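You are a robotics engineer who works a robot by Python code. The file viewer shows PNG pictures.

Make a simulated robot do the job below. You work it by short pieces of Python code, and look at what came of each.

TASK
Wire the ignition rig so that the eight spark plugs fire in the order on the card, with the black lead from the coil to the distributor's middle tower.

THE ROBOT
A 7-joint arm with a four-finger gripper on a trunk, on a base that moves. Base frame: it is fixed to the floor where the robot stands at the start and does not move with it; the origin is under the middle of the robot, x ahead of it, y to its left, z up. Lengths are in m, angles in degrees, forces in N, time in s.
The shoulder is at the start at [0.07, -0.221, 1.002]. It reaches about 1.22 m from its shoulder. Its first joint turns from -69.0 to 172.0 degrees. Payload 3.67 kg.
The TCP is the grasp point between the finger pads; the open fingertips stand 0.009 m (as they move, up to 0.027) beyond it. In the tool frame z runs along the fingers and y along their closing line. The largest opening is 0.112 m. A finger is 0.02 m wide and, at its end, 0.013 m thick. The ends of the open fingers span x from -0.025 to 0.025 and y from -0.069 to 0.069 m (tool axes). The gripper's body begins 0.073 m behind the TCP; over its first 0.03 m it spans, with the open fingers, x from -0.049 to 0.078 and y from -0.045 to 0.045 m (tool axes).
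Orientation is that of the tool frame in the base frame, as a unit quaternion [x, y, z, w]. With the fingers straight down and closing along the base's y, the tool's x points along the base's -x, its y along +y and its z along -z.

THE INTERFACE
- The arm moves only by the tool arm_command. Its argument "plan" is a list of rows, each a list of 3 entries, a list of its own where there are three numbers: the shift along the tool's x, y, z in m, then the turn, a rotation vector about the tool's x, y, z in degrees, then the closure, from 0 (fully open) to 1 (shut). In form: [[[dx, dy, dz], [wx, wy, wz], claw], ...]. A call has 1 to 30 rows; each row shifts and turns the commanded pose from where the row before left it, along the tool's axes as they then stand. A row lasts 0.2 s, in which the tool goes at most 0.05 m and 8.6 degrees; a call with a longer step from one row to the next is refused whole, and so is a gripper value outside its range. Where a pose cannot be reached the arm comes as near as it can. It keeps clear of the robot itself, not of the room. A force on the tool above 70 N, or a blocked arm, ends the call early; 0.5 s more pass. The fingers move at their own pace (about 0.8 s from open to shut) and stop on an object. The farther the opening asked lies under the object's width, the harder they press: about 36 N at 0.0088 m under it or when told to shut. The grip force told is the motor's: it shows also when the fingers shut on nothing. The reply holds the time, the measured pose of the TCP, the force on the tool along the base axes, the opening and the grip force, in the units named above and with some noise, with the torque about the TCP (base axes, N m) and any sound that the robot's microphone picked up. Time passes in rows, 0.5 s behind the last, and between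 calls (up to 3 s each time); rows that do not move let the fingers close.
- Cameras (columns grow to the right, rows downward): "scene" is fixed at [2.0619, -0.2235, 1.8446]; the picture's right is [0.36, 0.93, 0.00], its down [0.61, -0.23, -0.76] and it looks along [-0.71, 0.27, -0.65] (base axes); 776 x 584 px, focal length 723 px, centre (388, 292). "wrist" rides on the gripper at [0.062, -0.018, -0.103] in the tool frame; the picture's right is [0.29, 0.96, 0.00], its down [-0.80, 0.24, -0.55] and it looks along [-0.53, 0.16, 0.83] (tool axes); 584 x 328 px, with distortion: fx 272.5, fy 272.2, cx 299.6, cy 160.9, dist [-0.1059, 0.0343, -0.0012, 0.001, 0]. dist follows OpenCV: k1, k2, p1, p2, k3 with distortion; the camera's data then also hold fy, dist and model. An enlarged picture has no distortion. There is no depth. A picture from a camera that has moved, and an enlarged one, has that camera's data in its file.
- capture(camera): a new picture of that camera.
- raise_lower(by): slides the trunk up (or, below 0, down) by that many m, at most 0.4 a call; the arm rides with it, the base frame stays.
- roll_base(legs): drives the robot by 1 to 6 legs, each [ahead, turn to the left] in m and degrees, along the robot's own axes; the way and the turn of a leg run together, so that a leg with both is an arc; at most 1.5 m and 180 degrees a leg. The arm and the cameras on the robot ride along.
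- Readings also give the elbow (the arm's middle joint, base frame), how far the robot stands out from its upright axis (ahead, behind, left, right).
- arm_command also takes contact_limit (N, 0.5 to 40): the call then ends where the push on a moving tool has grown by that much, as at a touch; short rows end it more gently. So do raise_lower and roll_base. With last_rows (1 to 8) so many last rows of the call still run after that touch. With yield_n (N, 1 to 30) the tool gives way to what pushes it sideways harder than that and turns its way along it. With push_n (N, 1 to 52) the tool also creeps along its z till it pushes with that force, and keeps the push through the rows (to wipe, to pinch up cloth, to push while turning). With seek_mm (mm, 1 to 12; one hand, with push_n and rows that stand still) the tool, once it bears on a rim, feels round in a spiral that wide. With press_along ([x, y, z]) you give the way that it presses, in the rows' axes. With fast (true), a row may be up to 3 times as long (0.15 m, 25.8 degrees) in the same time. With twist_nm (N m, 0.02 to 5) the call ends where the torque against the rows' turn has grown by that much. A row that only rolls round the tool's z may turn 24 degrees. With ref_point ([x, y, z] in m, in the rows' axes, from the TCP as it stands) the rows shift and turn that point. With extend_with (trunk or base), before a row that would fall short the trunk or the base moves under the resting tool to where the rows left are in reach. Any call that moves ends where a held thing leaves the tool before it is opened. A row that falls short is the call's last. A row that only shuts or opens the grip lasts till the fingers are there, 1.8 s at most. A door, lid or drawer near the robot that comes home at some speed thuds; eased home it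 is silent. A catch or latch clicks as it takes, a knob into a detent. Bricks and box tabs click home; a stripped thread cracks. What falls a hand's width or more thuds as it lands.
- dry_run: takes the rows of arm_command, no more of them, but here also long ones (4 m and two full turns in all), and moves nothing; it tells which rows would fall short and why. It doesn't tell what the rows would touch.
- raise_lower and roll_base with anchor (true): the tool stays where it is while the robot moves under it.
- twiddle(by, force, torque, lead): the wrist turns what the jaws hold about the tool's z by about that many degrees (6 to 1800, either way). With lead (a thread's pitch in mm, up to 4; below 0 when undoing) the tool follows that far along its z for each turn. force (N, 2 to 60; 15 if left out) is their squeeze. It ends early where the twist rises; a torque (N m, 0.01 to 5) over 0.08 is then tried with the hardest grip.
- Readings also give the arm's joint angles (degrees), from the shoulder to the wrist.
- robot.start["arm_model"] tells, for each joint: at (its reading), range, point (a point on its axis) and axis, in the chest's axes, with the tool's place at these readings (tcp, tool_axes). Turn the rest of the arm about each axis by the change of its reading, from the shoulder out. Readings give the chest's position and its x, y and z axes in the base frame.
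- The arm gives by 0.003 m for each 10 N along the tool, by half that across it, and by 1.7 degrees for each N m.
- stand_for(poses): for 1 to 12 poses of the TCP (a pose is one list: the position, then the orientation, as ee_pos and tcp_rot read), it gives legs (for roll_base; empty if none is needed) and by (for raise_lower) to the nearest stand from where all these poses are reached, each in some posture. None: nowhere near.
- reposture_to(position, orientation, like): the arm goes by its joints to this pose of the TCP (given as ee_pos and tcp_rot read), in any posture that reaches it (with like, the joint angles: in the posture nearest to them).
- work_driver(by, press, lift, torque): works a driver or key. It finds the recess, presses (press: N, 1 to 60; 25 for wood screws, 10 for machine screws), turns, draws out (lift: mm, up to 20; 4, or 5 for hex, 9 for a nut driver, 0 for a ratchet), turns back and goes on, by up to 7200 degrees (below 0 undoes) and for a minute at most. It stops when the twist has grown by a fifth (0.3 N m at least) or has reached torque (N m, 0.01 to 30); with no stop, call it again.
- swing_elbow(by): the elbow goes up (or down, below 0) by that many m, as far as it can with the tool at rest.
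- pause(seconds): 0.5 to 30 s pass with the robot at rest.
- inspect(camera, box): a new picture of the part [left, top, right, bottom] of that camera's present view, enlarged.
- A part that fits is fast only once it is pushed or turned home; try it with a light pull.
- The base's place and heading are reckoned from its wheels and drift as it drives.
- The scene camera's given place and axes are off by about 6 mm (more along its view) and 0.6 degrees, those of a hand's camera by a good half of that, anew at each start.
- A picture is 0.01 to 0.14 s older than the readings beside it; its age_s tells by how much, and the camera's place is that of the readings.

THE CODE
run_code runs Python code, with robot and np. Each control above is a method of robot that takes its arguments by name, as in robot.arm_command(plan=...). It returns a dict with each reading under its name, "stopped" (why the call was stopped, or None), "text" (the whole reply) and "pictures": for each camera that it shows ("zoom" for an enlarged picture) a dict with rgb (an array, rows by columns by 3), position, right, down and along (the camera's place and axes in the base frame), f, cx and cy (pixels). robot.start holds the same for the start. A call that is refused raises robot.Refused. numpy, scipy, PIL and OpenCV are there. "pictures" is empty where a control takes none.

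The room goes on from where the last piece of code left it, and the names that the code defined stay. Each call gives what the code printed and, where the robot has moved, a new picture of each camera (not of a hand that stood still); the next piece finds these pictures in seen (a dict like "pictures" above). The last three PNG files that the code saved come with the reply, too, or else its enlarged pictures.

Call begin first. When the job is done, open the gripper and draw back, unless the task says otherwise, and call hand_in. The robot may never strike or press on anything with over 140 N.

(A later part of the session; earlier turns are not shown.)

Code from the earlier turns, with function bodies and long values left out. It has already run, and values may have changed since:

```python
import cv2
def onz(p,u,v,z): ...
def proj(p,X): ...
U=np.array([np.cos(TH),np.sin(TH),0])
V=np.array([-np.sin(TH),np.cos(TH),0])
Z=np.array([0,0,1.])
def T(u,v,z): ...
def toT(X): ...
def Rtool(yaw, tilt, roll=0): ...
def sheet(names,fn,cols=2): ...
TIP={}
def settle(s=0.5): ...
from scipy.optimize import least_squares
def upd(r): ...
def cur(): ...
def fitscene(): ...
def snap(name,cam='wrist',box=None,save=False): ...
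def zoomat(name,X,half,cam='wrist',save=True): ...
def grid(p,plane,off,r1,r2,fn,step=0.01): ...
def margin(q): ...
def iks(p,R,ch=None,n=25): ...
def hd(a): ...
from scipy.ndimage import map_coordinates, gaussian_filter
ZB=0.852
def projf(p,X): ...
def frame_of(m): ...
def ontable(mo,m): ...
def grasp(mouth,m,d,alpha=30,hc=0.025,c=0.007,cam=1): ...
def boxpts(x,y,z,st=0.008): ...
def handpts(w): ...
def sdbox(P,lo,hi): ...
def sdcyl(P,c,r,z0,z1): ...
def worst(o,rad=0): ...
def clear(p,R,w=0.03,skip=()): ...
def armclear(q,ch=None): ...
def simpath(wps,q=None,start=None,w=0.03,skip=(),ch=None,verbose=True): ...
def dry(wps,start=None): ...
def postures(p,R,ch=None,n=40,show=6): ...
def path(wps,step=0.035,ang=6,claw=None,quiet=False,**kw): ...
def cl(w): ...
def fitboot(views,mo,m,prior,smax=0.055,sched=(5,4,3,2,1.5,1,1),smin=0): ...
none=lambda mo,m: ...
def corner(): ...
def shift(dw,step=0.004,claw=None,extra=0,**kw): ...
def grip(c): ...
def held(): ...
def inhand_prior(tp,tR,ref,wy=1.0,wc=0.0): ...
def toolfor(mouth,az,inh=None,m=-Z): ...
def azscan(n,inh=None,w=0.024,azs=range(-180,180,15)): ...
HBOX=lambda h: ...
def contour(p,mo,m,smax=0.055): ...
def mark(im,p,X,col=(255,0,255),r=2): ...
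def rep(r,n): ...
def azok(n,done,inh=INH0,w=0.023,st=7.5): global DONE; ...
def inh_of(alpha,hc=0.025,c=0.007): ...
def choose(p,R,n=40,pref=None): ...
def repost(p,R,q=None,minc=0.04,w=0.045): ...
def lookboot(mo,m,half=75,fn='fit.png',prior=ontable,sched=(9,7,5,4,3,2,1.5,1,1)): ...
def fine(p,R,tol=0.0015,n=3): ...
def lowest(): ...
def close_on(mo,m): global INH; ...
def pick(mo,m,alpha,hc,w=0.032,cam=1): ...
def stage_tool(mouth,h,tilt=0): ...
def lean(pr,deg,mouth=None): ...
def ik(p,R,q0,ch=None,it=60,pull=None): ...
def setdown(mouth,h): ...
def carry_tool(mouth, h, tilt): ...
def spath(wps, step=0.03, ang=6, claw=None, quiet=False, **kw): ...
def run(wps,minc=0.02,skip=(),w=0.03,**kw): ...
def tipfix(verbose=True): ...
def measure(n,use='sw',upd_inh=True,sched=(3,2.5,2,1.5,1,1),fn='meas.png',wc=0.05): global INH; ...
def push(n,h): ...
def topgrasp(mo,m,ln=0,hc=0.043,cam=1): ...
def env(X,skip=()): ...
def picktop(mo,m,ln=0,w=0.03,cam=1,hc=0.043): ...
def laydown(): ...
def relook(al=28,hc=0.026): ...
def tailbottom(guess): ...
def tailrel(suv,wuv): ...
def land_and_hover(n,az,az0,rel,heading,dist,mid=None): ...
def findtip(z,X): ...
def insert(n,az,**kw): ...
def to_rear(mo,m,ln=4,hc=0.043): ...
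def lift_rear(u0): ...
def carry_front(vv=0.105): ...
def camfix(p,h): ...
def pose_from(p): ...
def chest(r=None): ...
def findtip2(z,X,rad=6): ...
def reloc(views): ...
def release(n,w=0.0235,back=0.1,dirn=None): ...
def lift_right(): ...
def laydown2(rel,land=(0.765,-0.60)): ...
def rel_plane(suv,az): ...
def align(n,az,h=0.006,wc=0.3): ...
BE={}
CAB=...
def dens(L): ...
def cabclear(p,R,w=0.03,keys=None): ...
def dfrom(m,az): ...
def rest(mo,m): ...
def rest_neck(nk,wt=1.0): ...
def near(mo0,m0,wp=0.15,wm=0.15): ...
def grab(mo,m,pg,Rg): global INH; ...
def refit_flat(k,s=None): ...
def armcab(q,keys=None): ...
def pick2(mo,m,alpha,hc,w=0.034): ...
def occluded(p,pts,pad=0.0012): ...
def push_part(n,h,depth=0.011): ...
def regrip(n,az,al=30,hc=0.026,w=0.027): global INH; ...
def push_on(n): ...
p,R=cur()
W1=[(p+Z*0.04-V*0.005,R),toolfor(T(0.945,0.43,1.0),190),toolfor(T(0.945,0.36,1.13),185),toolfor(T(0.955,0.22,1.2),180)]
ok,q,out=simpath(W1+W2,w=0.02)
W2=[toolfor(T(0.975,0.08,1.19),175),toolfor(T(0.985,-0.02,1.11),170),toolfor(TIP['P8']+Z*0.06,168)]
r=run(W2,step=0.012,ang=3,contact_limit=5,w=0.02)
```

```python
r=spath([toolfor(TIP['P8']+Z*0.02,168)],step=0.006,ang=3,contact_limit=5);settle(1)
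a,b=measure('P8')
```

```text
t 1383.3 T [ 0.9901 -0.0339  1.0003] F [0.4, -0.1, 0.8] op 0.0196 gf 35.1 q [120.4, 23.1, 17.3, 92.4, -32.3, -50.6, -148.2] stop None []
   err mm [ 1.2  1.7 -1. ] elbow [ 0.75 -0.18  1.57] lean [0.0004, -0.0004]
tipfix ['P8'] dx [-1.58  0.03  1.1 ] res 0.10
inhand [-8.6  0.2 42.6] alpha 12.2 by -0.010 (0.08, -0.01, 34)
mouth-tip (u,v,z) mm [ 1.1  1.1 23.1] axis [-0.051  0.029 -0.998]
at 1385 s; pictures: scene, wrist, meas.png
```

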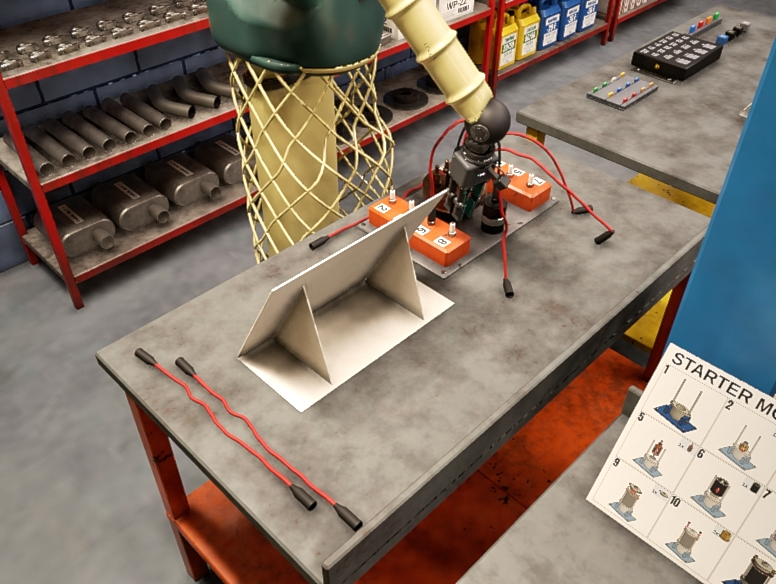

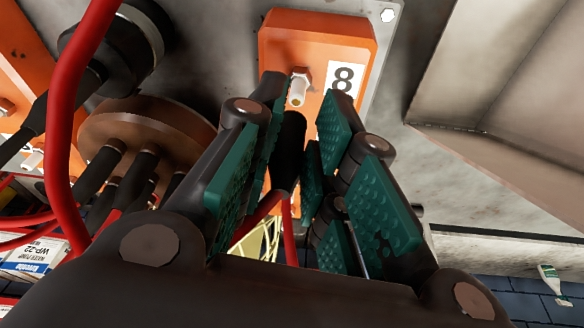

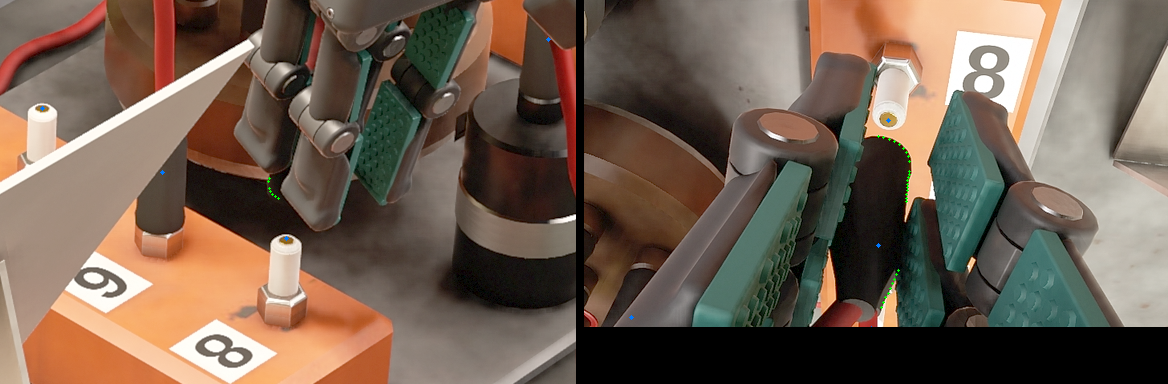

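```python
r=spath([toolfor(TIP['P8']+Z*0.010,168)],step=0.004,ang=2,contact_limit=5);settle(1)
a,b=measure('P8',wc=0.1)
```

```text
t 1387.1 T [ 0.9863 -0.0338  0.9885] F [-0.1, 0.4, -0.7] op 0.0196 gf 35.7 q [120.9, 21.5, 15.6, 94.5, -34.5, -46.0, -146.0] stop None []
   err mm [ 0.9  0.3 -0.9] elbow [ 0.76 -0.17  1.58] lean [0.0004, -0.0003]
tipfix [] dx [0. 0. 0.] res -1.00
inhand [-8.9  0.4 43.7] alpha 13.4 by 0.010 (0.14, -0.01, 37)
mouth-tip (u,v,z) mm [ 0.3 -0.4  8.1] axis [ 0.016 -0.029 -0.999]
at 1389 s; pictures: scene, wrist, meas.png
```

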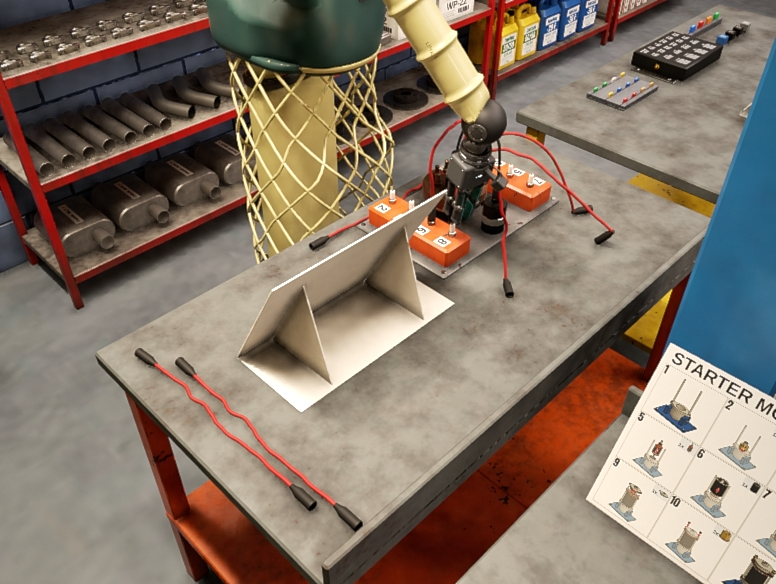

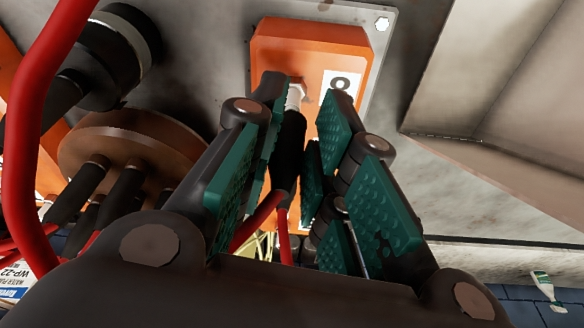

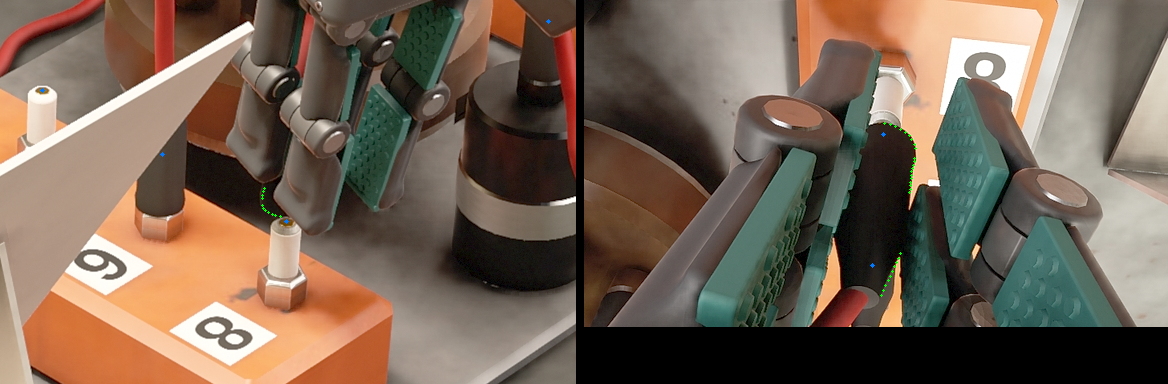

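```python
ok=insert('P8',168,w=0.03,back=0.09)
```

```text
tipfix [] dx [0. 0. 0.] res -1.00
inhand [-8.9  0.2 43.8] alpha 13.0 by -0.029 (0.13, -0.01, 35)
mouth-tip (u,v,z) mm [1.3 0.2 6.3] axis [ 0.002  0.039 -0.999]
mouth-tip [ 0.9  0.3 -2.5] F [0.5 0.2 0.7] op 0.0196 []
mouth-tip [ 0.9  0.8 -7.4] F [ 1.8 -0.3  4.7] op 0.0196 []
mouth-tip [  1.4   1.1 -10.6] F [ 2.9 -0.7  2.7] op 0.0196 []
mouth-tip [  0.2  -0.  -10.5] F [ 2.6 -0.4  3.1] op 0.0196 []
mouth-tip [  0.4   1.7 -14.2] F [-1.1 -1.2  3. ] op 0.0196 []
mouth-tip [  1.2   2.2 -15.8] F [ 0.3 -0.1  3.9] op 0.0196 []
mouth-tip [  0.6   1.4 -17.2] F [ 0.3 -0.1  7.5] op 0.0196 []
mouth-tip [  0.2   0.9 -16.7] F [ 1.2 -1.8  9.6] op 0.0196 []
mouth-tip [  1.2   0.6 -18.2] F [ 0.8 -1.8 12.8] op 0.0196 []
mouth-tip [  0.2   1.3 -21.5] F [ 1.1  1.9 10.3] op 0.0196 []
mouth-tip [  0.7   1.3 -23.1] F [-0.1  3.5 10.4] op 0.0196 ['heard: snap']
pull test mouth-tip [  0.8   0.7 -23.3] F [-1.   2.  -4.7] op 0.0196 []
mouth-tip [  0.8   0.8 -23.3] F [-1.   1.8 -2.4] op 0.0196 []
mouth-tip [10.2 -0.7 11.2] F [ 0.   0.1 -0.9] op 0.03 []
INSERTED P8
at 1423 s; pictures: scene, wrist, meas.png, s.png, s2.png
```

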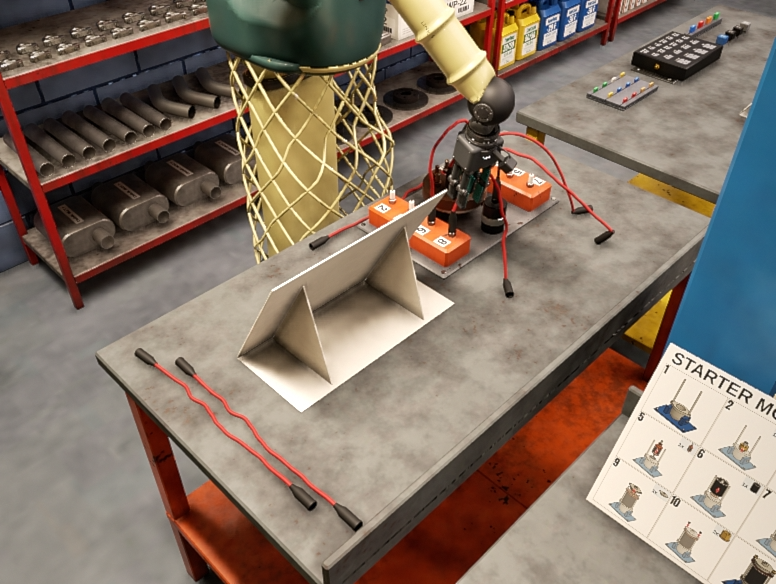

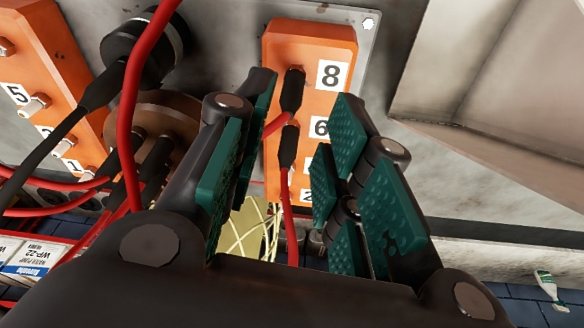

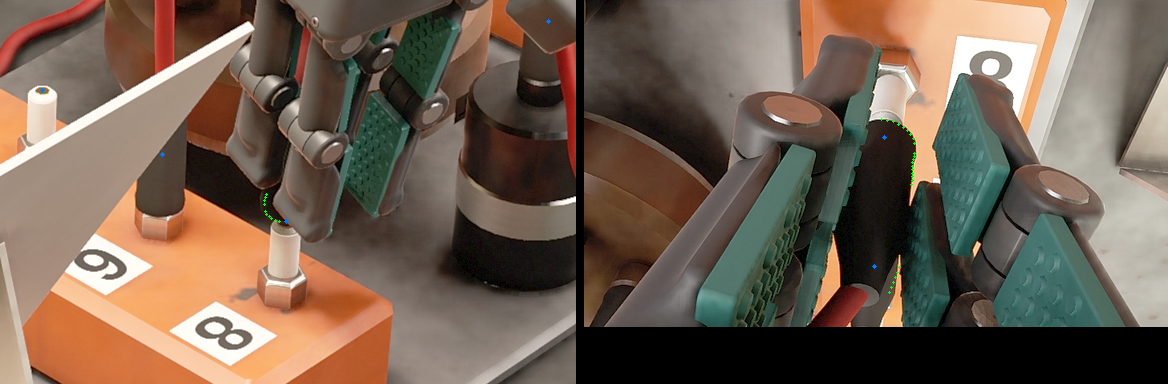

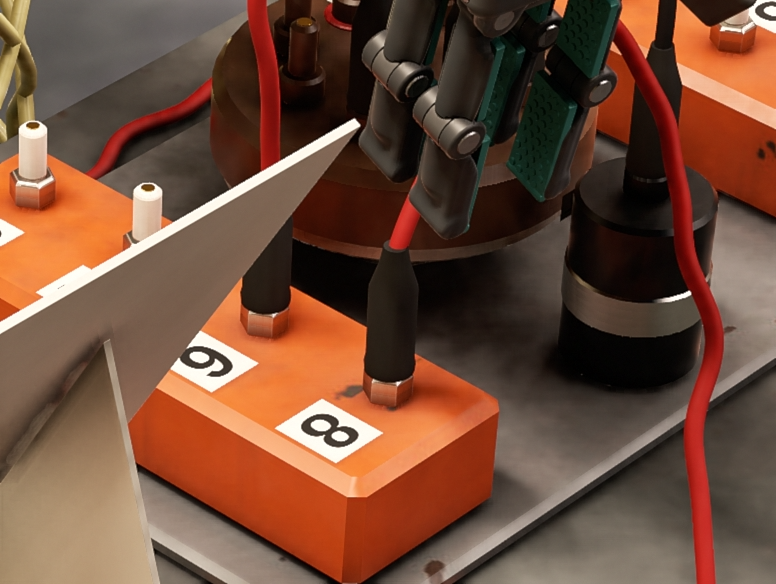

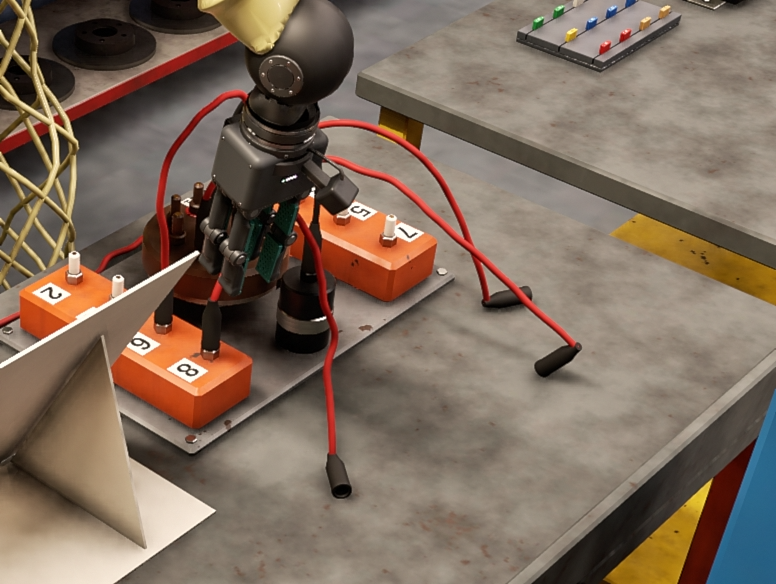

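```python
p,R=cur()
wps=[(p+Z*0.08+U*0.04,R),(T(1.08,0.02,1.25),R)]
r=run(wps,step=0.02,w=0.03)
r=run([(T(1.08,0.15,1.27),Rtool(150,15))],step=0.02,w=0.1,claw=cl(0.1));settle(1.5)
s=snap('s2','scene',[380,70,640,265],save=True);w=snap('w','wrist',None,save=True)
```

```text
sim True [ 132.   19.   24.   79.  -25.  -72. -149.] (0.0565, 'card')
every row is in reach
t 1426.7 T [1.0813 0.0211 1.2518] F [-0.2, -1.3, -0.7] op 0.03 gf 0.2 q [131.4, 18.8, 24.0, 79.1, -25.8, -72.5, -148.8] stop None []
   err mm [0.8 1.5 1.8] elbow [ 0.72 -0.14  1.66] lean [0.0004, -0.0002]
sim True [ 131.   10.   26.   77.  -16.  -71. -128.] (0.1706, 'card')
every row is in reach
t 1429.6 T [1.0792 0.1493 1.2697] F [0.0, 0.5, -0.4] op 0.1002 gf 0.0 q [131.4, 9.8, 25.7, 76.8, -15.7, -71.4, -128.6] stop None []
   err mm [-0.4 -0.9 -0.3] elbow [ 0.73 -0.06  1.68] lean [0.0002, -0.0001]
at 1431 s; pictures: scene, wrist, s2.png, w.png
```

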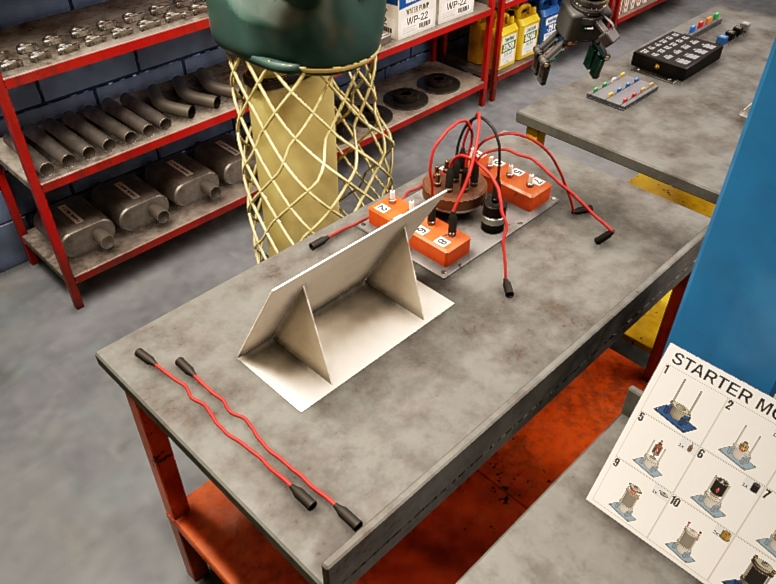

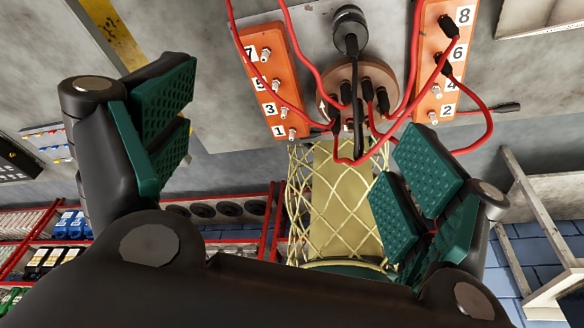

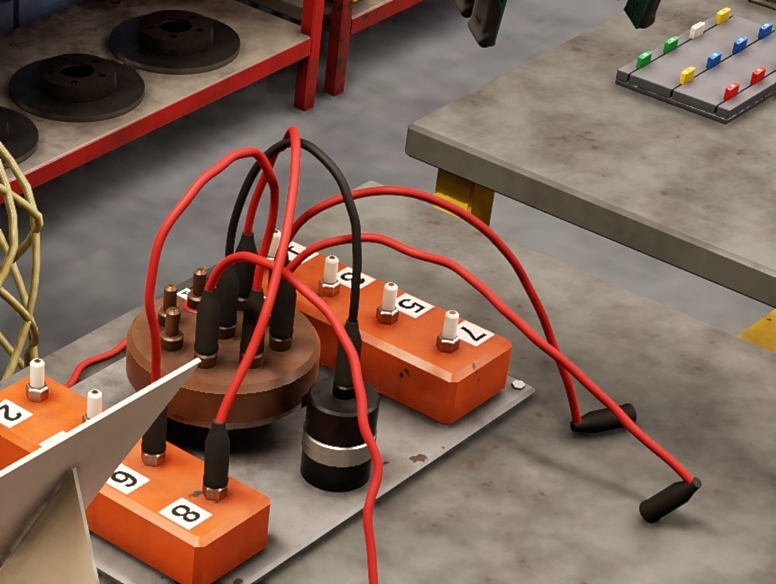

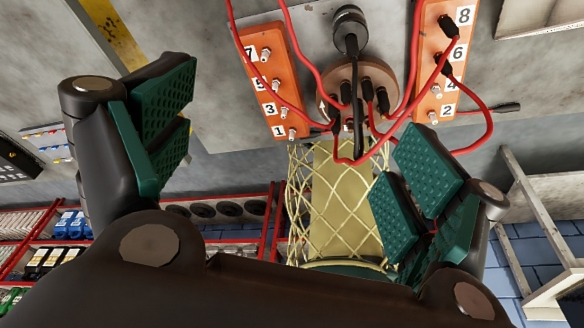

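```python
print([(j['range']) for j in robot.start['arm_model']['joints']] if 'joints' in robot.start['arm_model'] else robot.start['arm_model'].keys())
CAB['T2']=[(0.833,0.158,0.996),(0.845,0.15,1.07),(0.875,0.125,1.125),(0.91,0.08,1.115),(0.945,0.015,1.04),(0.968,-0.03,0.972)]
CAB['T5']=[(0.894,0.097,0.996),(0.895,0.10,1.07),(0.89,0.08,1.13),(0.885,0.04,1.145),(0.895,-0.015,1.11),(0.903,-0.035,1.05),(0.906,-0.03,0.971)]
def showcab(pics,fn='cab.png'):
    ims=[]
    for p in pics:
        im=p['rgb'].copy()
        for k in CAB:
            for u,v in proj(p,dens(CAB[k])[::2]):
                if abs(u)<3000 and abs(v)<3000: cv2.circle(im,(int(u),int(v)),1,(0,255,0) if k!='C' else (0,200,255),-1)
        ims.append(im)
    sheet(ims,fn)
w=snap('w','wrist',[230,0,520,200]);showcab([s,w])
mo,m=refit_flat('T3')
for al,hc in ((35,0.028),(45,0.031),(55,0.034),(65,0.036)):
    pg,Rg=grasp(mo,m,-Z,al,hc);print(al,cabclear(pg,Rg,0.034,['T3','T4']),clear(pg,Rg,0.034))
pg,Rg=grasp(mo,m,-Z,55,0.034);L=postures(pg+Z*0.1,Rg)
```

```text
dict_keys(['at', 'range', 'point', 'axis', 'slides', 'tcp', 'tool_axes'])
T3 [1.0918 0.3547 0.852 ] heading 73.6 (0.21, -0.04, 54)
35 {'T3': -0.002, 'T4': -0.005} ((0.002, 'table'), (0.0158, 'bankL'))
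45 {'T3': -0.002, 'T4': -0.025} ((0.002, 'table'), (0.0232, 'bankL'))
55 {'T3': -0.002, 'T4': 0.002} ((0.002, 'table'), (0.0296, 'bankL'))
65 {'T3': -0.001, 'T4': 0.025} ((0.002, 'table'), (0.0375, 'bankL'))
    [ 73.  27.  93.  85.  85.  50. -17.] m50 elbow [ 0.78 -0.19  1.22] (0.0953, 'card')
    [ 95.  21.  58.  85. 113.  27. -23.] m44 elbow [ 0.82 -0.15  1.39] (0.145, 'coil')
    [104.  14.  43.  85. -37. -18. 138.] m34 elbow [ 0.82 -0.09  1.46] (0.1488, 'coil')
    [108.  10.  35.  85. -12. -15. 119.] m33 elbow [ 0.82 -0.06  1.49] (0.1487, 'coil')
    [111.   4.  27.  85.  22. -16.  91.] m27 elbow [ 0.81 -0.01  1.52] (0.1487, 'coil')
    [ 114.   -2.   19.   85. -133.   20. -107.] m21 elbow [0.81 0.04 1.54] (0.1488, 'coil')
at 1431 s; pictures: cab.png, fit.png
```

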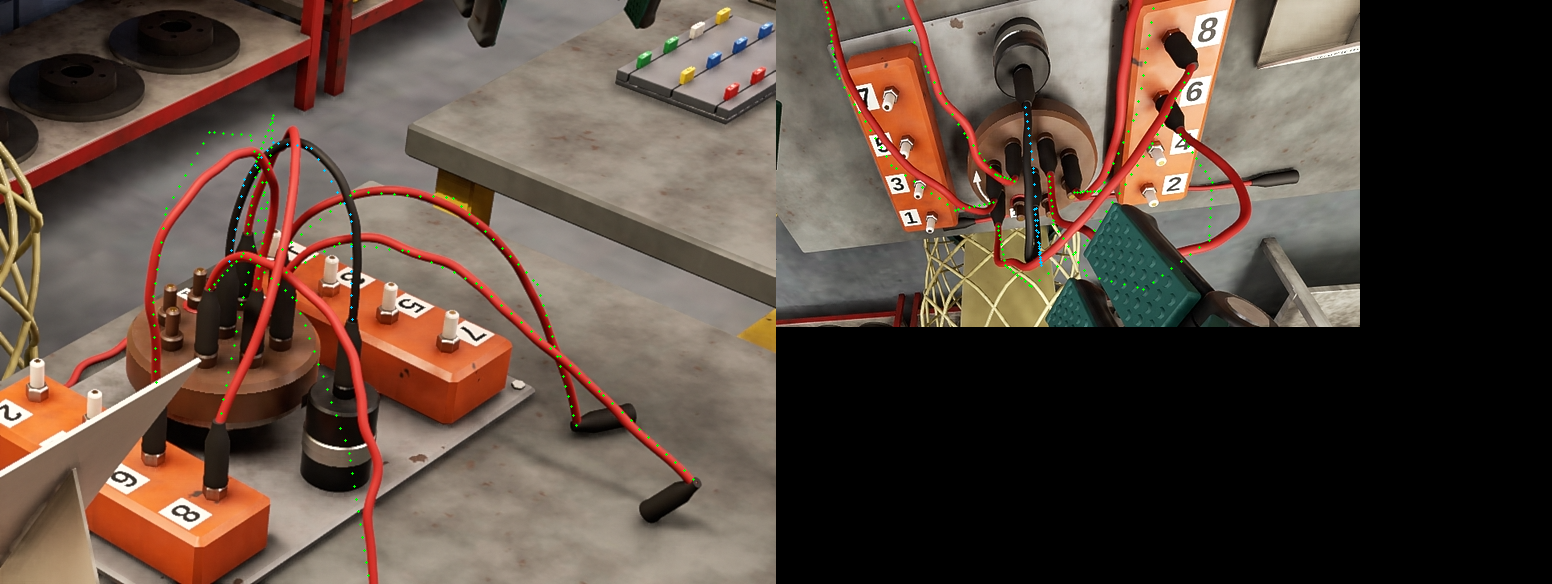

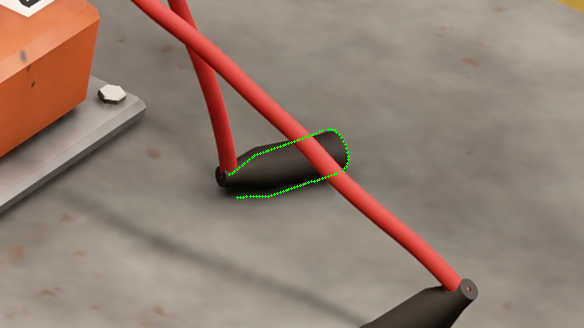

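```python
print(robot.start['arm_model']['range'])
mo=T(1.093,0.3575,ZB);m=hd(63)
INH=inh_of(60,0.035)
pg,Rg=grasp(mo,m,-Z,60,0.035)
def carry3():
    return [(pg+Z*0.06,Rg),carry_tool(T(1.10,0.35,1.0),55,15),carry_tool(T(1.07,0.29,1.17),30,25),carry_tool(T(1.0,0.15,1.26),-20,30),carry_tool(T(0.92,0.0,1.26),-75,35),carry_tool(T(0.86,-0.08,1.18),-100,55),carry_tool(T(0.845,-0.07,1.07),-108,75),toolfor(TIP['P4']+Z*0.04,70),toolfor(TIP['P4']-Z*0.02,70)]
L=postures(pg,Rg,n=60,show=12)
for q in L[:12]:
    ok,q1,out=simpath(carry3(),q=q,start=(pg,Rg),verbose=False,w=0.02,skip=('P4',));print(q.round(),ok,q1.round(),min(min(o) for o in out[1:]))
```

```text
[[-66.0, 170.0], [-23.0, 147.0], [-147.0, 147.0], [2.0, 144.0], [-164.0, 164.0], [-115.0, 115.0], [-172.0, 172.0]]
    [66. 23. 93. 81. 70. 51. -3.] m46 elbow [ 0.77 -0.16  1.16] (0.0394, 'coil')
    [82. 21. 68. 81. 84. 35.  2.] m44 elbow [ 0.81 -0.14  1.28] (0.0666, 'coil')
    [ 95.  12.  45.  81. 106.  18.  -1.] m35 elbow [ 0.83 -0.07  1.38] (0.088, 'coil')
    [100.   7.  35.  81. 127.  11. -15.] m30 elbow [ 0.83 -0.02  1.42] (0.0944, 'coil')
    [ 47.  17. 123.  81.  54.  68. -13.] m24 elbow [ 0.71 -0.12  1.03] (-0.0071, 'T6')
    [103.   1.  27.  81.  -9.  -8. 129.] m24 elbow [0.83 0.02 1.45] (0.0981, 'coil')
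    [104.  -1.  25.  81.  11.  -8. 112.] m22 elbow [0.83 0.04 1.45] (0.0982, 'P7')
    [102.   4.  31.  81. -36.  -9. 152.] m20 elbow [ 0.83 -0.    1.43] (0.0962, 'coil')
    [105.  -3.  21.  81.  36.  -9.  90.] m20 elbow [0.82 0.06 1.46] (0.0982, 'P7')
    [ 106.   -4.   20.   81. -140.    9.  -93.] m19 elbow [0.82 0.06 1.47] (0.0982, 'P7')
    [107.  -9.  14.  81.  62. -13.  70.] m14 elbow [0.82 0.1  1.48] (0.0982, 'P7')
    [ 108.  -17.    4.   81.  -99.   22. -120.] m6 elbow [0.8  0.17 1.48] (0.0982, 'P7')
[66. 23. 93. 81. 70. 51. -3.] True [ 51.  79.  95. 116. 142.  24.  93.] (0.0037, 'bankR')
[82. 21. 68. 81. 84. 35.  2.] True [ 85.  77.  57. 116. 163.  20.  75.] (0.0037, 'bankR')
[ 95.  12.  45.  81. 106.  18.  -1.] True [ 86.  77.  55. 116. 164.  20.  74.] (0.0037, 'bankR')
[100.   7.  35.  81. 127.  11. -15.] True [ 86.  77.  55. 116. 164.  20.  74.] (0.0037, 'bankR')
[ 47.  17. 123.  81.  54.  68. -13.] True [ 22.  77. 128. 116. 128.  29. 104.] (0.0037, 'bankR')
[103.   1.  27.  81.  -9.  -8. 129.] False [119.  24. -12. 116.  87. -61. 172.] (0.0037, 'bankR')
[104.  -1.  25.  81.  11.  -8. 112.] False [119.  24. -12. 116.  87. -61. 172.] (0.0037, 'bankR')
[102.   4.  31.  81. -36.  -9. 152.] False [119.  24. -12. 116.  87. -61. 172.] (0.0037, 'bankR')
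[105.  -3.  21.  81.  36.  -9.  90.] False [119.  24. -12. 116.  87. -61. 172.] (0.0037, 'bankR')
[ 106.   -4.   20.   81. -140.    9.  -93.] True [ 118.   37.   -6.  116. -104.   48.   -0.] (0.0037, 'bankR')
[107.  -9.  14.  81.  62. -13.  70.] False [119.  24. -12. 116.  87. -61. 172.] (0.0037, 'bankR')
[ 108.  -17.    4.   81.  -99.   22. -120.] True [ 118.   37.   -6.  116. -104.   48.   -0.] (0.0037, 'bankR')
at 1431 s; pictures: none, as the robot has not moved
```

```python
way_in=[carry_tool(T(1.12,0.22,1.22),-30,10),carry_tool(T(1.14,0.28,1.2),-15,-15),carry_tool(T(1.12,0.34,1.15),30,-15),carry_tool(T(1.10,0.36,1.05),63,-5),(pg+Z*0.1,Rg),(pg,Rg)]
ok,q,out=simpath(way_in,w=0.034);print(armcab(q))
way_out=[(pg+Z*0.06,Rg),carry_tool(T(1.10,0.35,1.0),50,-5),carry_tool(T(1.10,0.31,1.12),10,-10),carry_tool(T(1.07,0.22,1.21),-25,5),carry_tool(T(1.0,0.1,1.26),-50,30),carry_tool(T(0.92,0.0,1.26),-75,35),carry_tool(T(0.86,-0.08,1.18),-100,55),carry_tool(T(0.845,-0.07,1.07),-108,75),toolfor(TIP['P4']+Z*0.04,70),toolfor(TIP['P4']-Z*0.02,70)]
ok,q2,out=simpath(way_out,q=q,start=(pg,Rg),w=0.02,skip=('P4',))
dry(way_in+way_out[:-1])
```

```text
-> [1.1032 0.2297 1.2475] ok [ 140.  -10.   16.   87.  -28.  -42. -110.] [(0.2531, 'coil'), (0.3277, 'coil'), (0.429, 'card')]
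 -> [1.1118 0.2875 1.2167] ok [142. -23.  14.  96. -75. -22. -69.] [(0.2546, 'coil'), (0.2931, 'coil'), (0.3705, 'T3')]
 -> [1.0947 0.3254 1.1667] ok [ 132.    0.   27.  102. -147.  -13.  -53.] [(0.2378, 'P7'), (0.2436, 'coil'), (0.2977, 'T3')]
 -> [1.0883 0.337  1.0715] ok [ 121.    3.   27.   91. -164.   12.  -69.] [(0.1475, 'bankL'), (0.1867, 'P7'), (0.2321, 'coil')]
 -> [1.0822 0.3363 0.9757] ok [ 114.   -1.   23.   87. -164.   11.  -69.] [(0.0675, 'bankL'), (0.1044, 'P7'), (0.1661, 'coil')]
 -> [1.0822 0.3363 0.8757] ok [ 104.   -1.   24.   81. -164.    8.  -73.] [(0.002, 'table'), (0.0258, 'bankL'), (0.0982, 'P7')]
{'T4': 0.027, 'T5': 0.086, 'C': 0.057, 'T3': 0.017, 'T6': 0.14, 'T2': 0.076}
 -> [1.0822 0.3363 0.9357] ok [ 110.   -1.   23.   85. -163.    9.  -71.] [(0.032, 'table'), (0.0524, 'bankL'), (0.1176, 'coil')]
 -> [1.0834 0.3302 1.0215] ok [ 119.    1.   25.   93. -157.    0.  -65.] [(0.0741, 'bankL'), (0.0998, 'P7'), (0.159, 'coil')]
 -> [1.0728 0.3052 1.1392] ok [ 136.  -14.   18.  103. -126.  -14.  -44.] [(0.1239, 'bankL'), (0.1528, 'P7'), (0.2072, 'coil')]
 -> [1.0503 0.2292 1.2357] ok [141.  -3.  26.  99. -56. -40. -90.] [(0.2114, 'P7'), (0.2398, 'coil'), (0.3197, 'T3')]
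 -> [0.9943 0.1067 1.2924] ok [144.  18.  28. 100. -36. -58. -93.] [(0.2322, 'coil'), (0.316, 'coil'), (0.4236, 'card')]
 -> [0.9185 0.0057 1.2931] ok [154.  25.  17. 111. -32. -53. -77.] [(0.1944, 'card'), (0.2698, 'card'), (0.3732, 'card')]
 -> [ 0.859  -0.0856  1.2131] ok [159.  44.   3. 121. -28. -38. -70.] [(0.1644, 'card'), (0.2001, 'card'), (0.2748, 'card')]
 -> [ 0.8398 -0.0859  1.0992] ok [150.  65.   3. 123. -28. -25. -78.] [(0.1154, 'P6'), (0.1646, 'card'), (0.239, 'card')]
 -> [ 0.836  -0.0523  1.0029] ok [ 110.   77.   36.  120.  -15.  -20. -102.] [(0.0422, 'P6'), (0.1086, 'card'), (0.185, 'card')]
 -> [ 0.836  -0.0523  0.9429] ok [  95.   75.   45.  116.   -6.  -19. -115.] [(0.0037, 'bankR'), (0.0552, 'bankR'), (0.1546, 'card')]
every row is in reach
at 1431 s; pictures: scene, wrist
```

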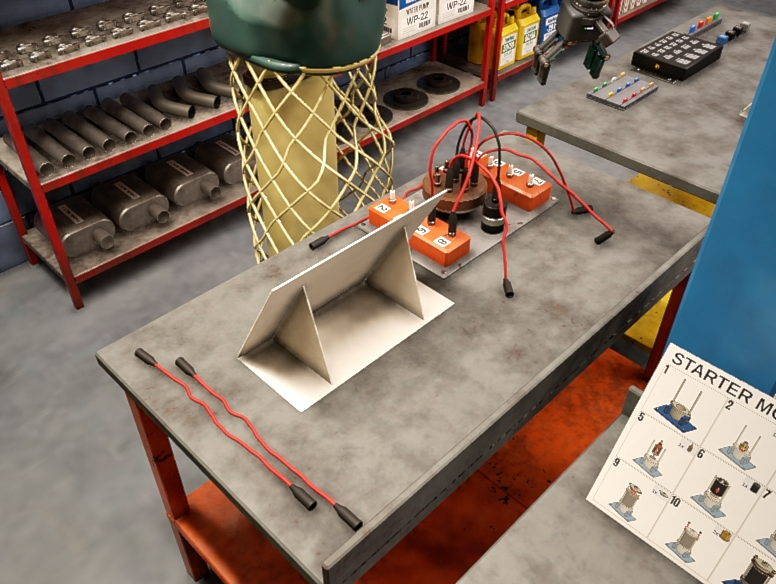

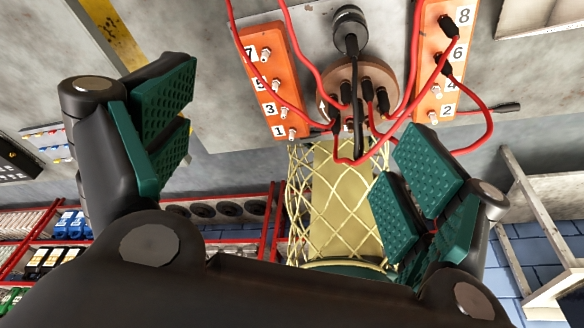

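```python
r=spath(way_in[:3]+[(pg+Z*0.2,Rg)],step=0.02,ang=4,claw=cl(0.06))
settle(1);w=zoomat('w',mo-m*0.027,60,save=False);s=zoomat('s',mo-m*0.027,65,'scene',save=False)
a,b,q,ims=fitboot([s,w],mo,m,lambda mo,m:ontable(mo,m)*0.15,sched=(7,5,4,3,2,1.5,1,1));print(toT(a),toT(b),np.degrees(np.arctan2(b@V,b@U)),q);sheet(ims,'fit.png',2)
```

```text
t 1442.8 T [1.0802 0.3373 1.0742] F [0.4, 0.4, 0.3] op 0.0599 gf 0.0 q [125.2, -6.4, 17.5, 90.4, -141.8, 18.5, -82.4] stop None []
   err mm [-2.2  0.1 -1.5] elbow [0.76 0.08 1.63] lean [0.0003, -0.0001]
[1.0923 0.3563 0.8513] [0.4408 0.892  0.1004] 63.70135103425884 (0.21, -0.14, 133)
at 1444 s; pictures: scene, wrist, fit.png
```

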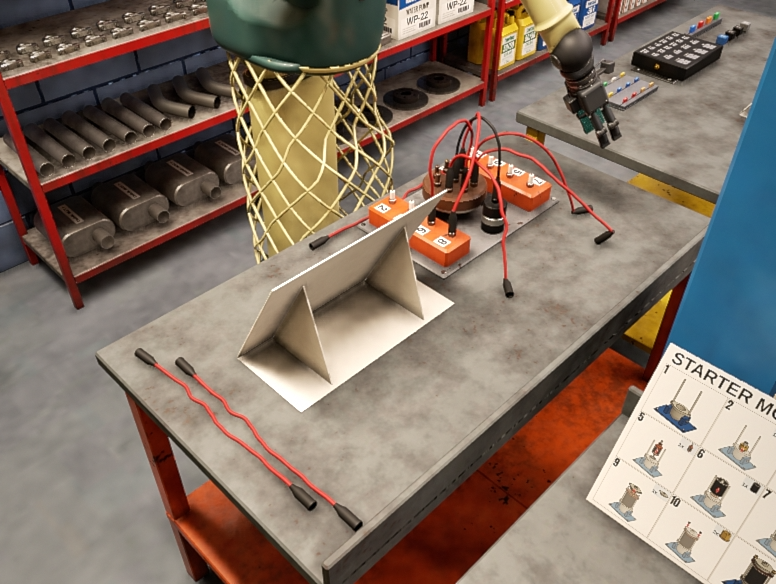

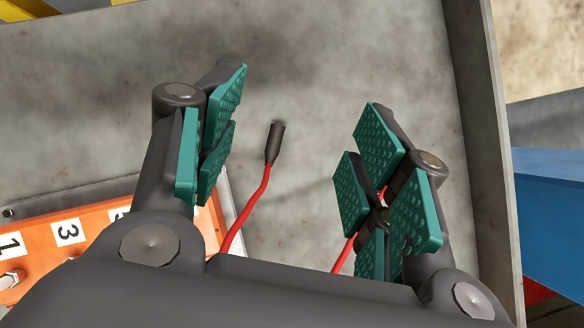

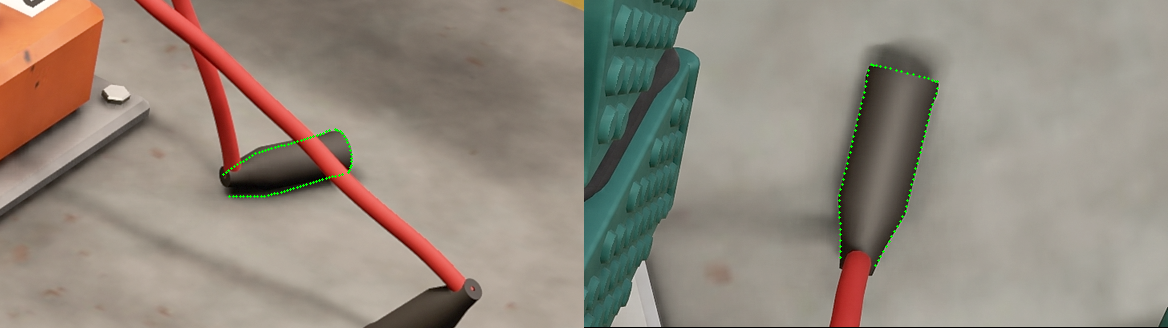

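```python
mo,m,q,ims=fitboot([w],a,b*[1,1,0],ontable,sched=(3,2,1.5,1,1));m[2]=0;m/=np.linalg.norm(m);mo[2]=ZB;print(toT(mo),np.degrees(np.arctan2(m@V,m@U)))
pg,Rg=grasp(mo,m,-Z,60,0.035)
r=run([(pg+Z*0.13+m*0.04,Rg),(pg+Z*0.05+m*0.03,Rg),(pg+Z*0.025+m*0.005,Rg)],minc=0.01,w=0.036,claw=cl(0.036),step=0.01,contact_limit=4)
mo2,m2=lookboot(mo,m);s=snap('s2','scene',[480,100,680,250],save=True)
```

```text
[1.0921 0.3559 0.852 ] 63.46499601194464
sim True [ 108.   -4.   20.   82. -144.   10.  -90.] (0.027, 'table')
every row is in reach
t 1452.6 T [1.086  0.3389 0.8992] F [0.2, -0.3, 0.3] op 0.0358 gf 0.1 q [107.8, -5.0, 19.2, 81.9, -140.0, 10.6, -92.3] stop None []
   err mm [ 2.2  0.9 -1.4] elbow [0.82 0.07 1.49] lean [0.0002, 0.0001]
boot [1.103  0.3942 0.852 ] heading 59.0 mz 0.00 (0.15, -0.04, 6) moved mm [10.9559 38.2601  0.    ]
at 1454 s; pictures: scene, wrist, fit.png, s2.png
```

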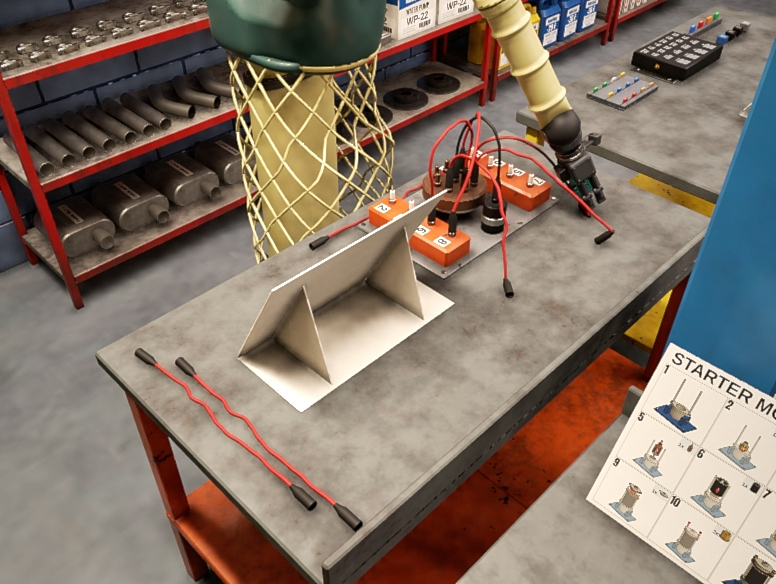

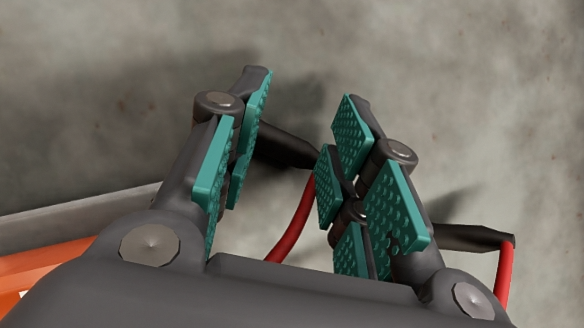

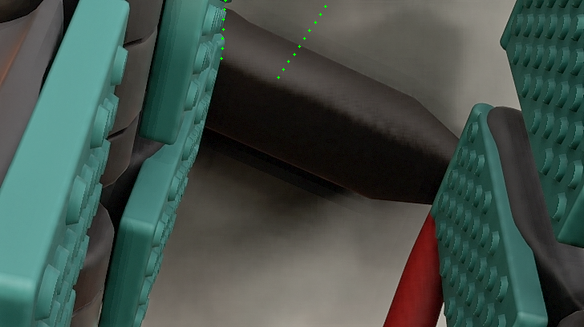

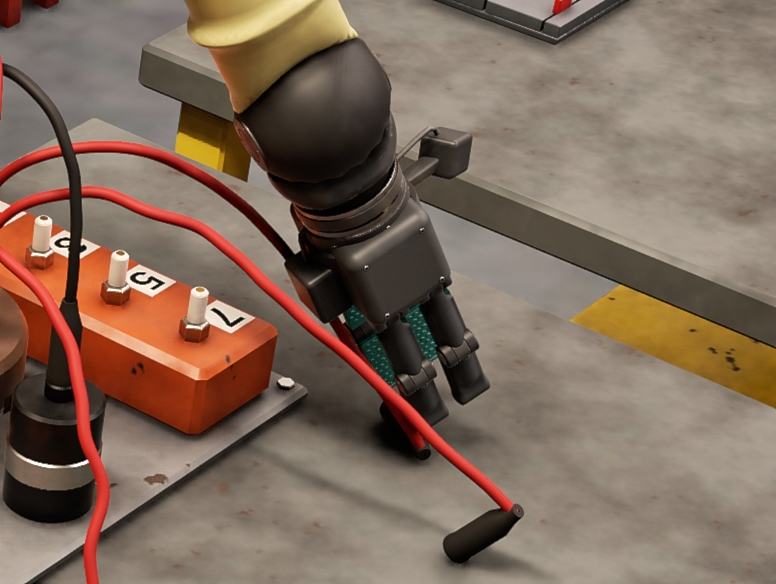

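```python
r=spath([(pg+Z*0.06+m*0.03,Rg),(pg+Z*0.13+m*0.04,Rg),(pg+Z*0.18+m*0.02,Rg)],step=0.012,contact_limit=4,claw=cl(0.036))
grip(cl(0.08));settle(1)
w=snap('w','wrist',[190,80,370,200],save=True);s=snap('s2','scene',[500,140,650,252],save=True)
```

```text
t 1461.2 T [1.0888 0.3505 1.0556] F [-0.4, 0.1, 0.4] op 0.0358 gf 0.0 q [123.2, -9.0, 15.9, 87.8, -136.4, 19.4, -86.5] stop None []
   err mm [-0.6 -2.5 -0. ] elbow [0.76 0.1  1.61] lean [0.0002, 0.0]
at 1463 s; pictures: scene, wrist, w.png, s2.png
```

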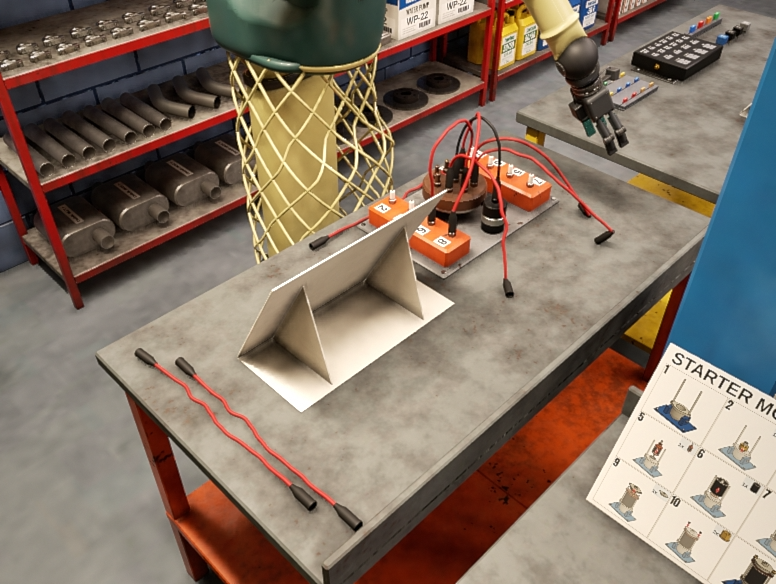

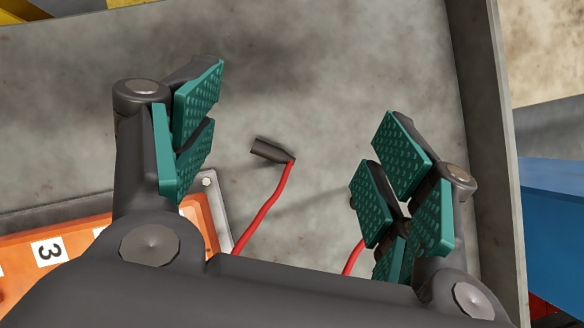

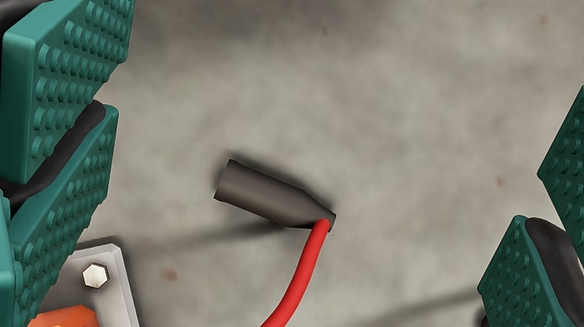

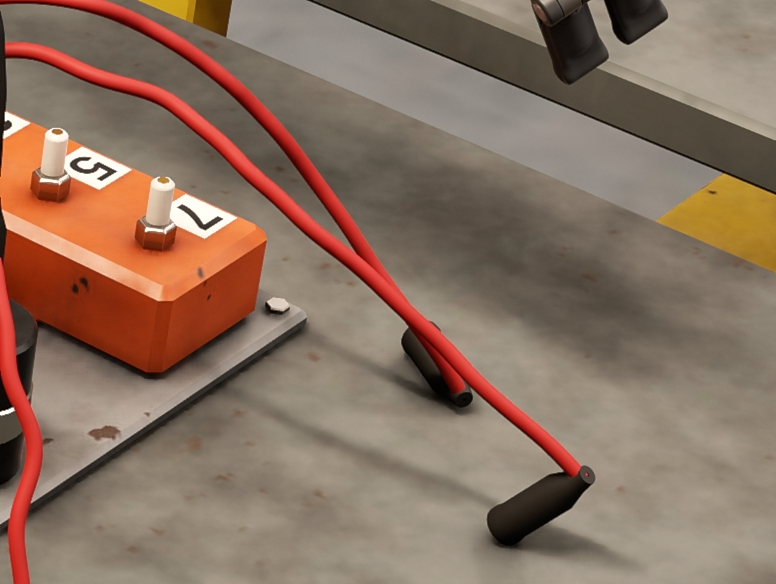

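```python
mo=onz(w,221,179,ZB);nk=onz(w,333,222,ZB);m=(mo-nk)/np.linalg.norm(mo-nk)
mo,m,q,ims=fitboot([w],mo,m,ontable,sched=(4,3,2,1.5,1,1));m[2]=0;m/=np.linalg.norm(m);mo[2]=ZB;print(toT(mo),np.degrees(np.arctan2(m@V,m@U)),q,toT(mo-m*0.053));BE['T3']=(mo,m)
nk=toT(mo-m*0.052)
from scipy.ndimage import distance_transform_edt
def redmask(p,black=False):
    x=p['rgb'].astype(float);r,g,b=x[...,0],x[...,1],x[...,2]
    return (r>70)&(g<0.42*r)&(b<0.42*r)&(np.abs(g-b)<0.10*r+4)
def fitcab(k,views,n=12,L=0.39,ends=None,it=(30,15,6,3),wb=0.6):
    D=[]
    for p in views:
        M=redmask(p);D.append(distance_transform_edt(~M)+np.clip(3-distance_transform_edt(M),0,3))
    P=dens(CAB[k]);s=np.r_[0,np.cumsum(np.linalg.norm(np.diff(P,axis=0),axis=1))];P=np.stack([np.interp(np.linspace(0,s[-1],n+1),s,P[:,i]) for i in range(3)],1)
    if ends is not None: P[0],P[-1]=ends
    def res(x):
        Q=np.vstack([P[0],x.reshape(-1,3),P[-1]]);S=np.vstack([Q[1:-1],(Q[1:]+Q[:-1])/2]);o=[]
        for p,d in zip(views,D):
            uv=projf(p,S);H,W=d.shape;ins=(uv[:,0]>0)&(uv[:,1]>0)&(uv[:,0]<W-1)&(uv[:,1]<H-1)
            e=map_coordinates(d,[uv[:,1],uv[:,0]],order=1,mode='nearest')/p['f']*((S-p['position'])@p['along'])*1000*ins
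            o.append(fs*np.tanh(e/fs))
        o.append((np.linalg.norm(np.diff(Q,axis=0),axis=1)-L/n)*1000*0.7);o.append(np.diff(Q,2,axis=0).ravel()*1000*wb*0.3)
        return np.concatenate(o)
    x=P[1:-1].ravel()
    for fs in it: x=least_squares(res,x,diff_step=None,x_scale=0.003,max_nfev=40).x
    Q=np.vstack([P[0],x.reshape(-1,3),P[-1]]);CAB[k]=[tuple(toT(v).round(3)) for v in Q];print(k,[tuple(float(c) for c in v) for v in CAB[k]],'len %.3f'%np.linalg.norm(np.diff(Q,axis=0),axis=1).sum())
sv=snap('sv','scene',[400,80,640,260]);wv=snap('wv','wrist',[160,120,400,300])
CAB['T3']=[(0.869,0.158,0.996),(0.91,0.19,1.04),(0.98,0.24,1.03),(1.05,0.29,0.95),tuple(nk)]
fitcab('T3',[sv,wv]);showcab([sv,wv])
for al,hc in ((55,0.034),(65,0.036),(72,0.036)):
    pg,Rg=grasp(mo,m,-Z,al,hc);print(al,cabclear(pg,Rg,0.03,['T3','T4']),cabclear(pg+Z*0.03,Rg,0.03,['T3','T4']),clear(pg,Rg,0.03))
pg,Rg=grasp(mo,m,-Z,65,0.036);L=postures(pg,Rg,n=60,show=12)
```

```text
[1.067 0.353 0.852] 145.49399072701007 (0.09, -0.02, 71) [1.1107 0.3229 0.852 ]
T3 [(0.869, 0.158, 0.996), (0.879, 0.175, 1.021), (0.901, 0.193, 1.033), (0.928, 0.211, 1.035), (0.955, 0.228, 1.03), (0.981, 0.243, 1.017), (1.005, 0.256, 0.999), (1.026, 0.267, 0.978), (1.045, 0.278, 0.954), (1.063, 0.288, 0.929), (1.079, 0.299, 0.903), (1.095, 0.312, 0.878), (1.11, 0.323, 0.852)] len 0.387
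55 {'T3': -0.003, 'T4': 0.023} {'T3': -0.003, 'T4': 0.035} ((0.002, 'table'), (0.0775, 'table'))
65 {'T3': -0.003, 'T4': 0.038} {'T3': -0.002, 'T4': 0.047} ((0.002, 'table'), (0.0818, 'bankL'))
72 {'T3': -0.002, 'T4': 0.05} {'T3': -0.001, 'T4': 0.057} ((0.002, 'table'), (0.0721, 'bankL'))
    [  71.    8.   91.   50.  102.   82. -105.] m31 elbow [ 0.81 -0.02  1.19] (0.0764, 'coil')
    [  83.    5.   63.   50.  129.   71. -110.] m28 elbow [0.83 0.   1.28] (0.117, 'coil')
    [ 85.   4.  57.  50. -45. -69.  68.] m27 elbow [0.83 0.01 1.29] (0.1251, 'coil')
    [ 91.  -2.  37.  50. -22. -64.  59.] m21 elbow [0.83 0.06 1.34] (0.1482, 'coil')
    [ 96. -12.  13.  50.   9. -62.  46.] m11 elbow [0.82 0.13 1.38] (0.1685, 'coil')
    [ 96. -22. -10.  50.  37. -66.  35.] m1 elbow [0.8  0.21 1.38] (0.1777, 'P7')
    [  96.  -15.    7.   50. -164.   63. -137.] m0 elbow [0.82 0.15 1.38] (0.1719, 'coil')
    [  92.   -4.   32.   50.  164.   63. -123.] m0 elbow [0.83 0.07 1.35] (0.153, 'coil')
at 1463 s; pictures: cab.png
```

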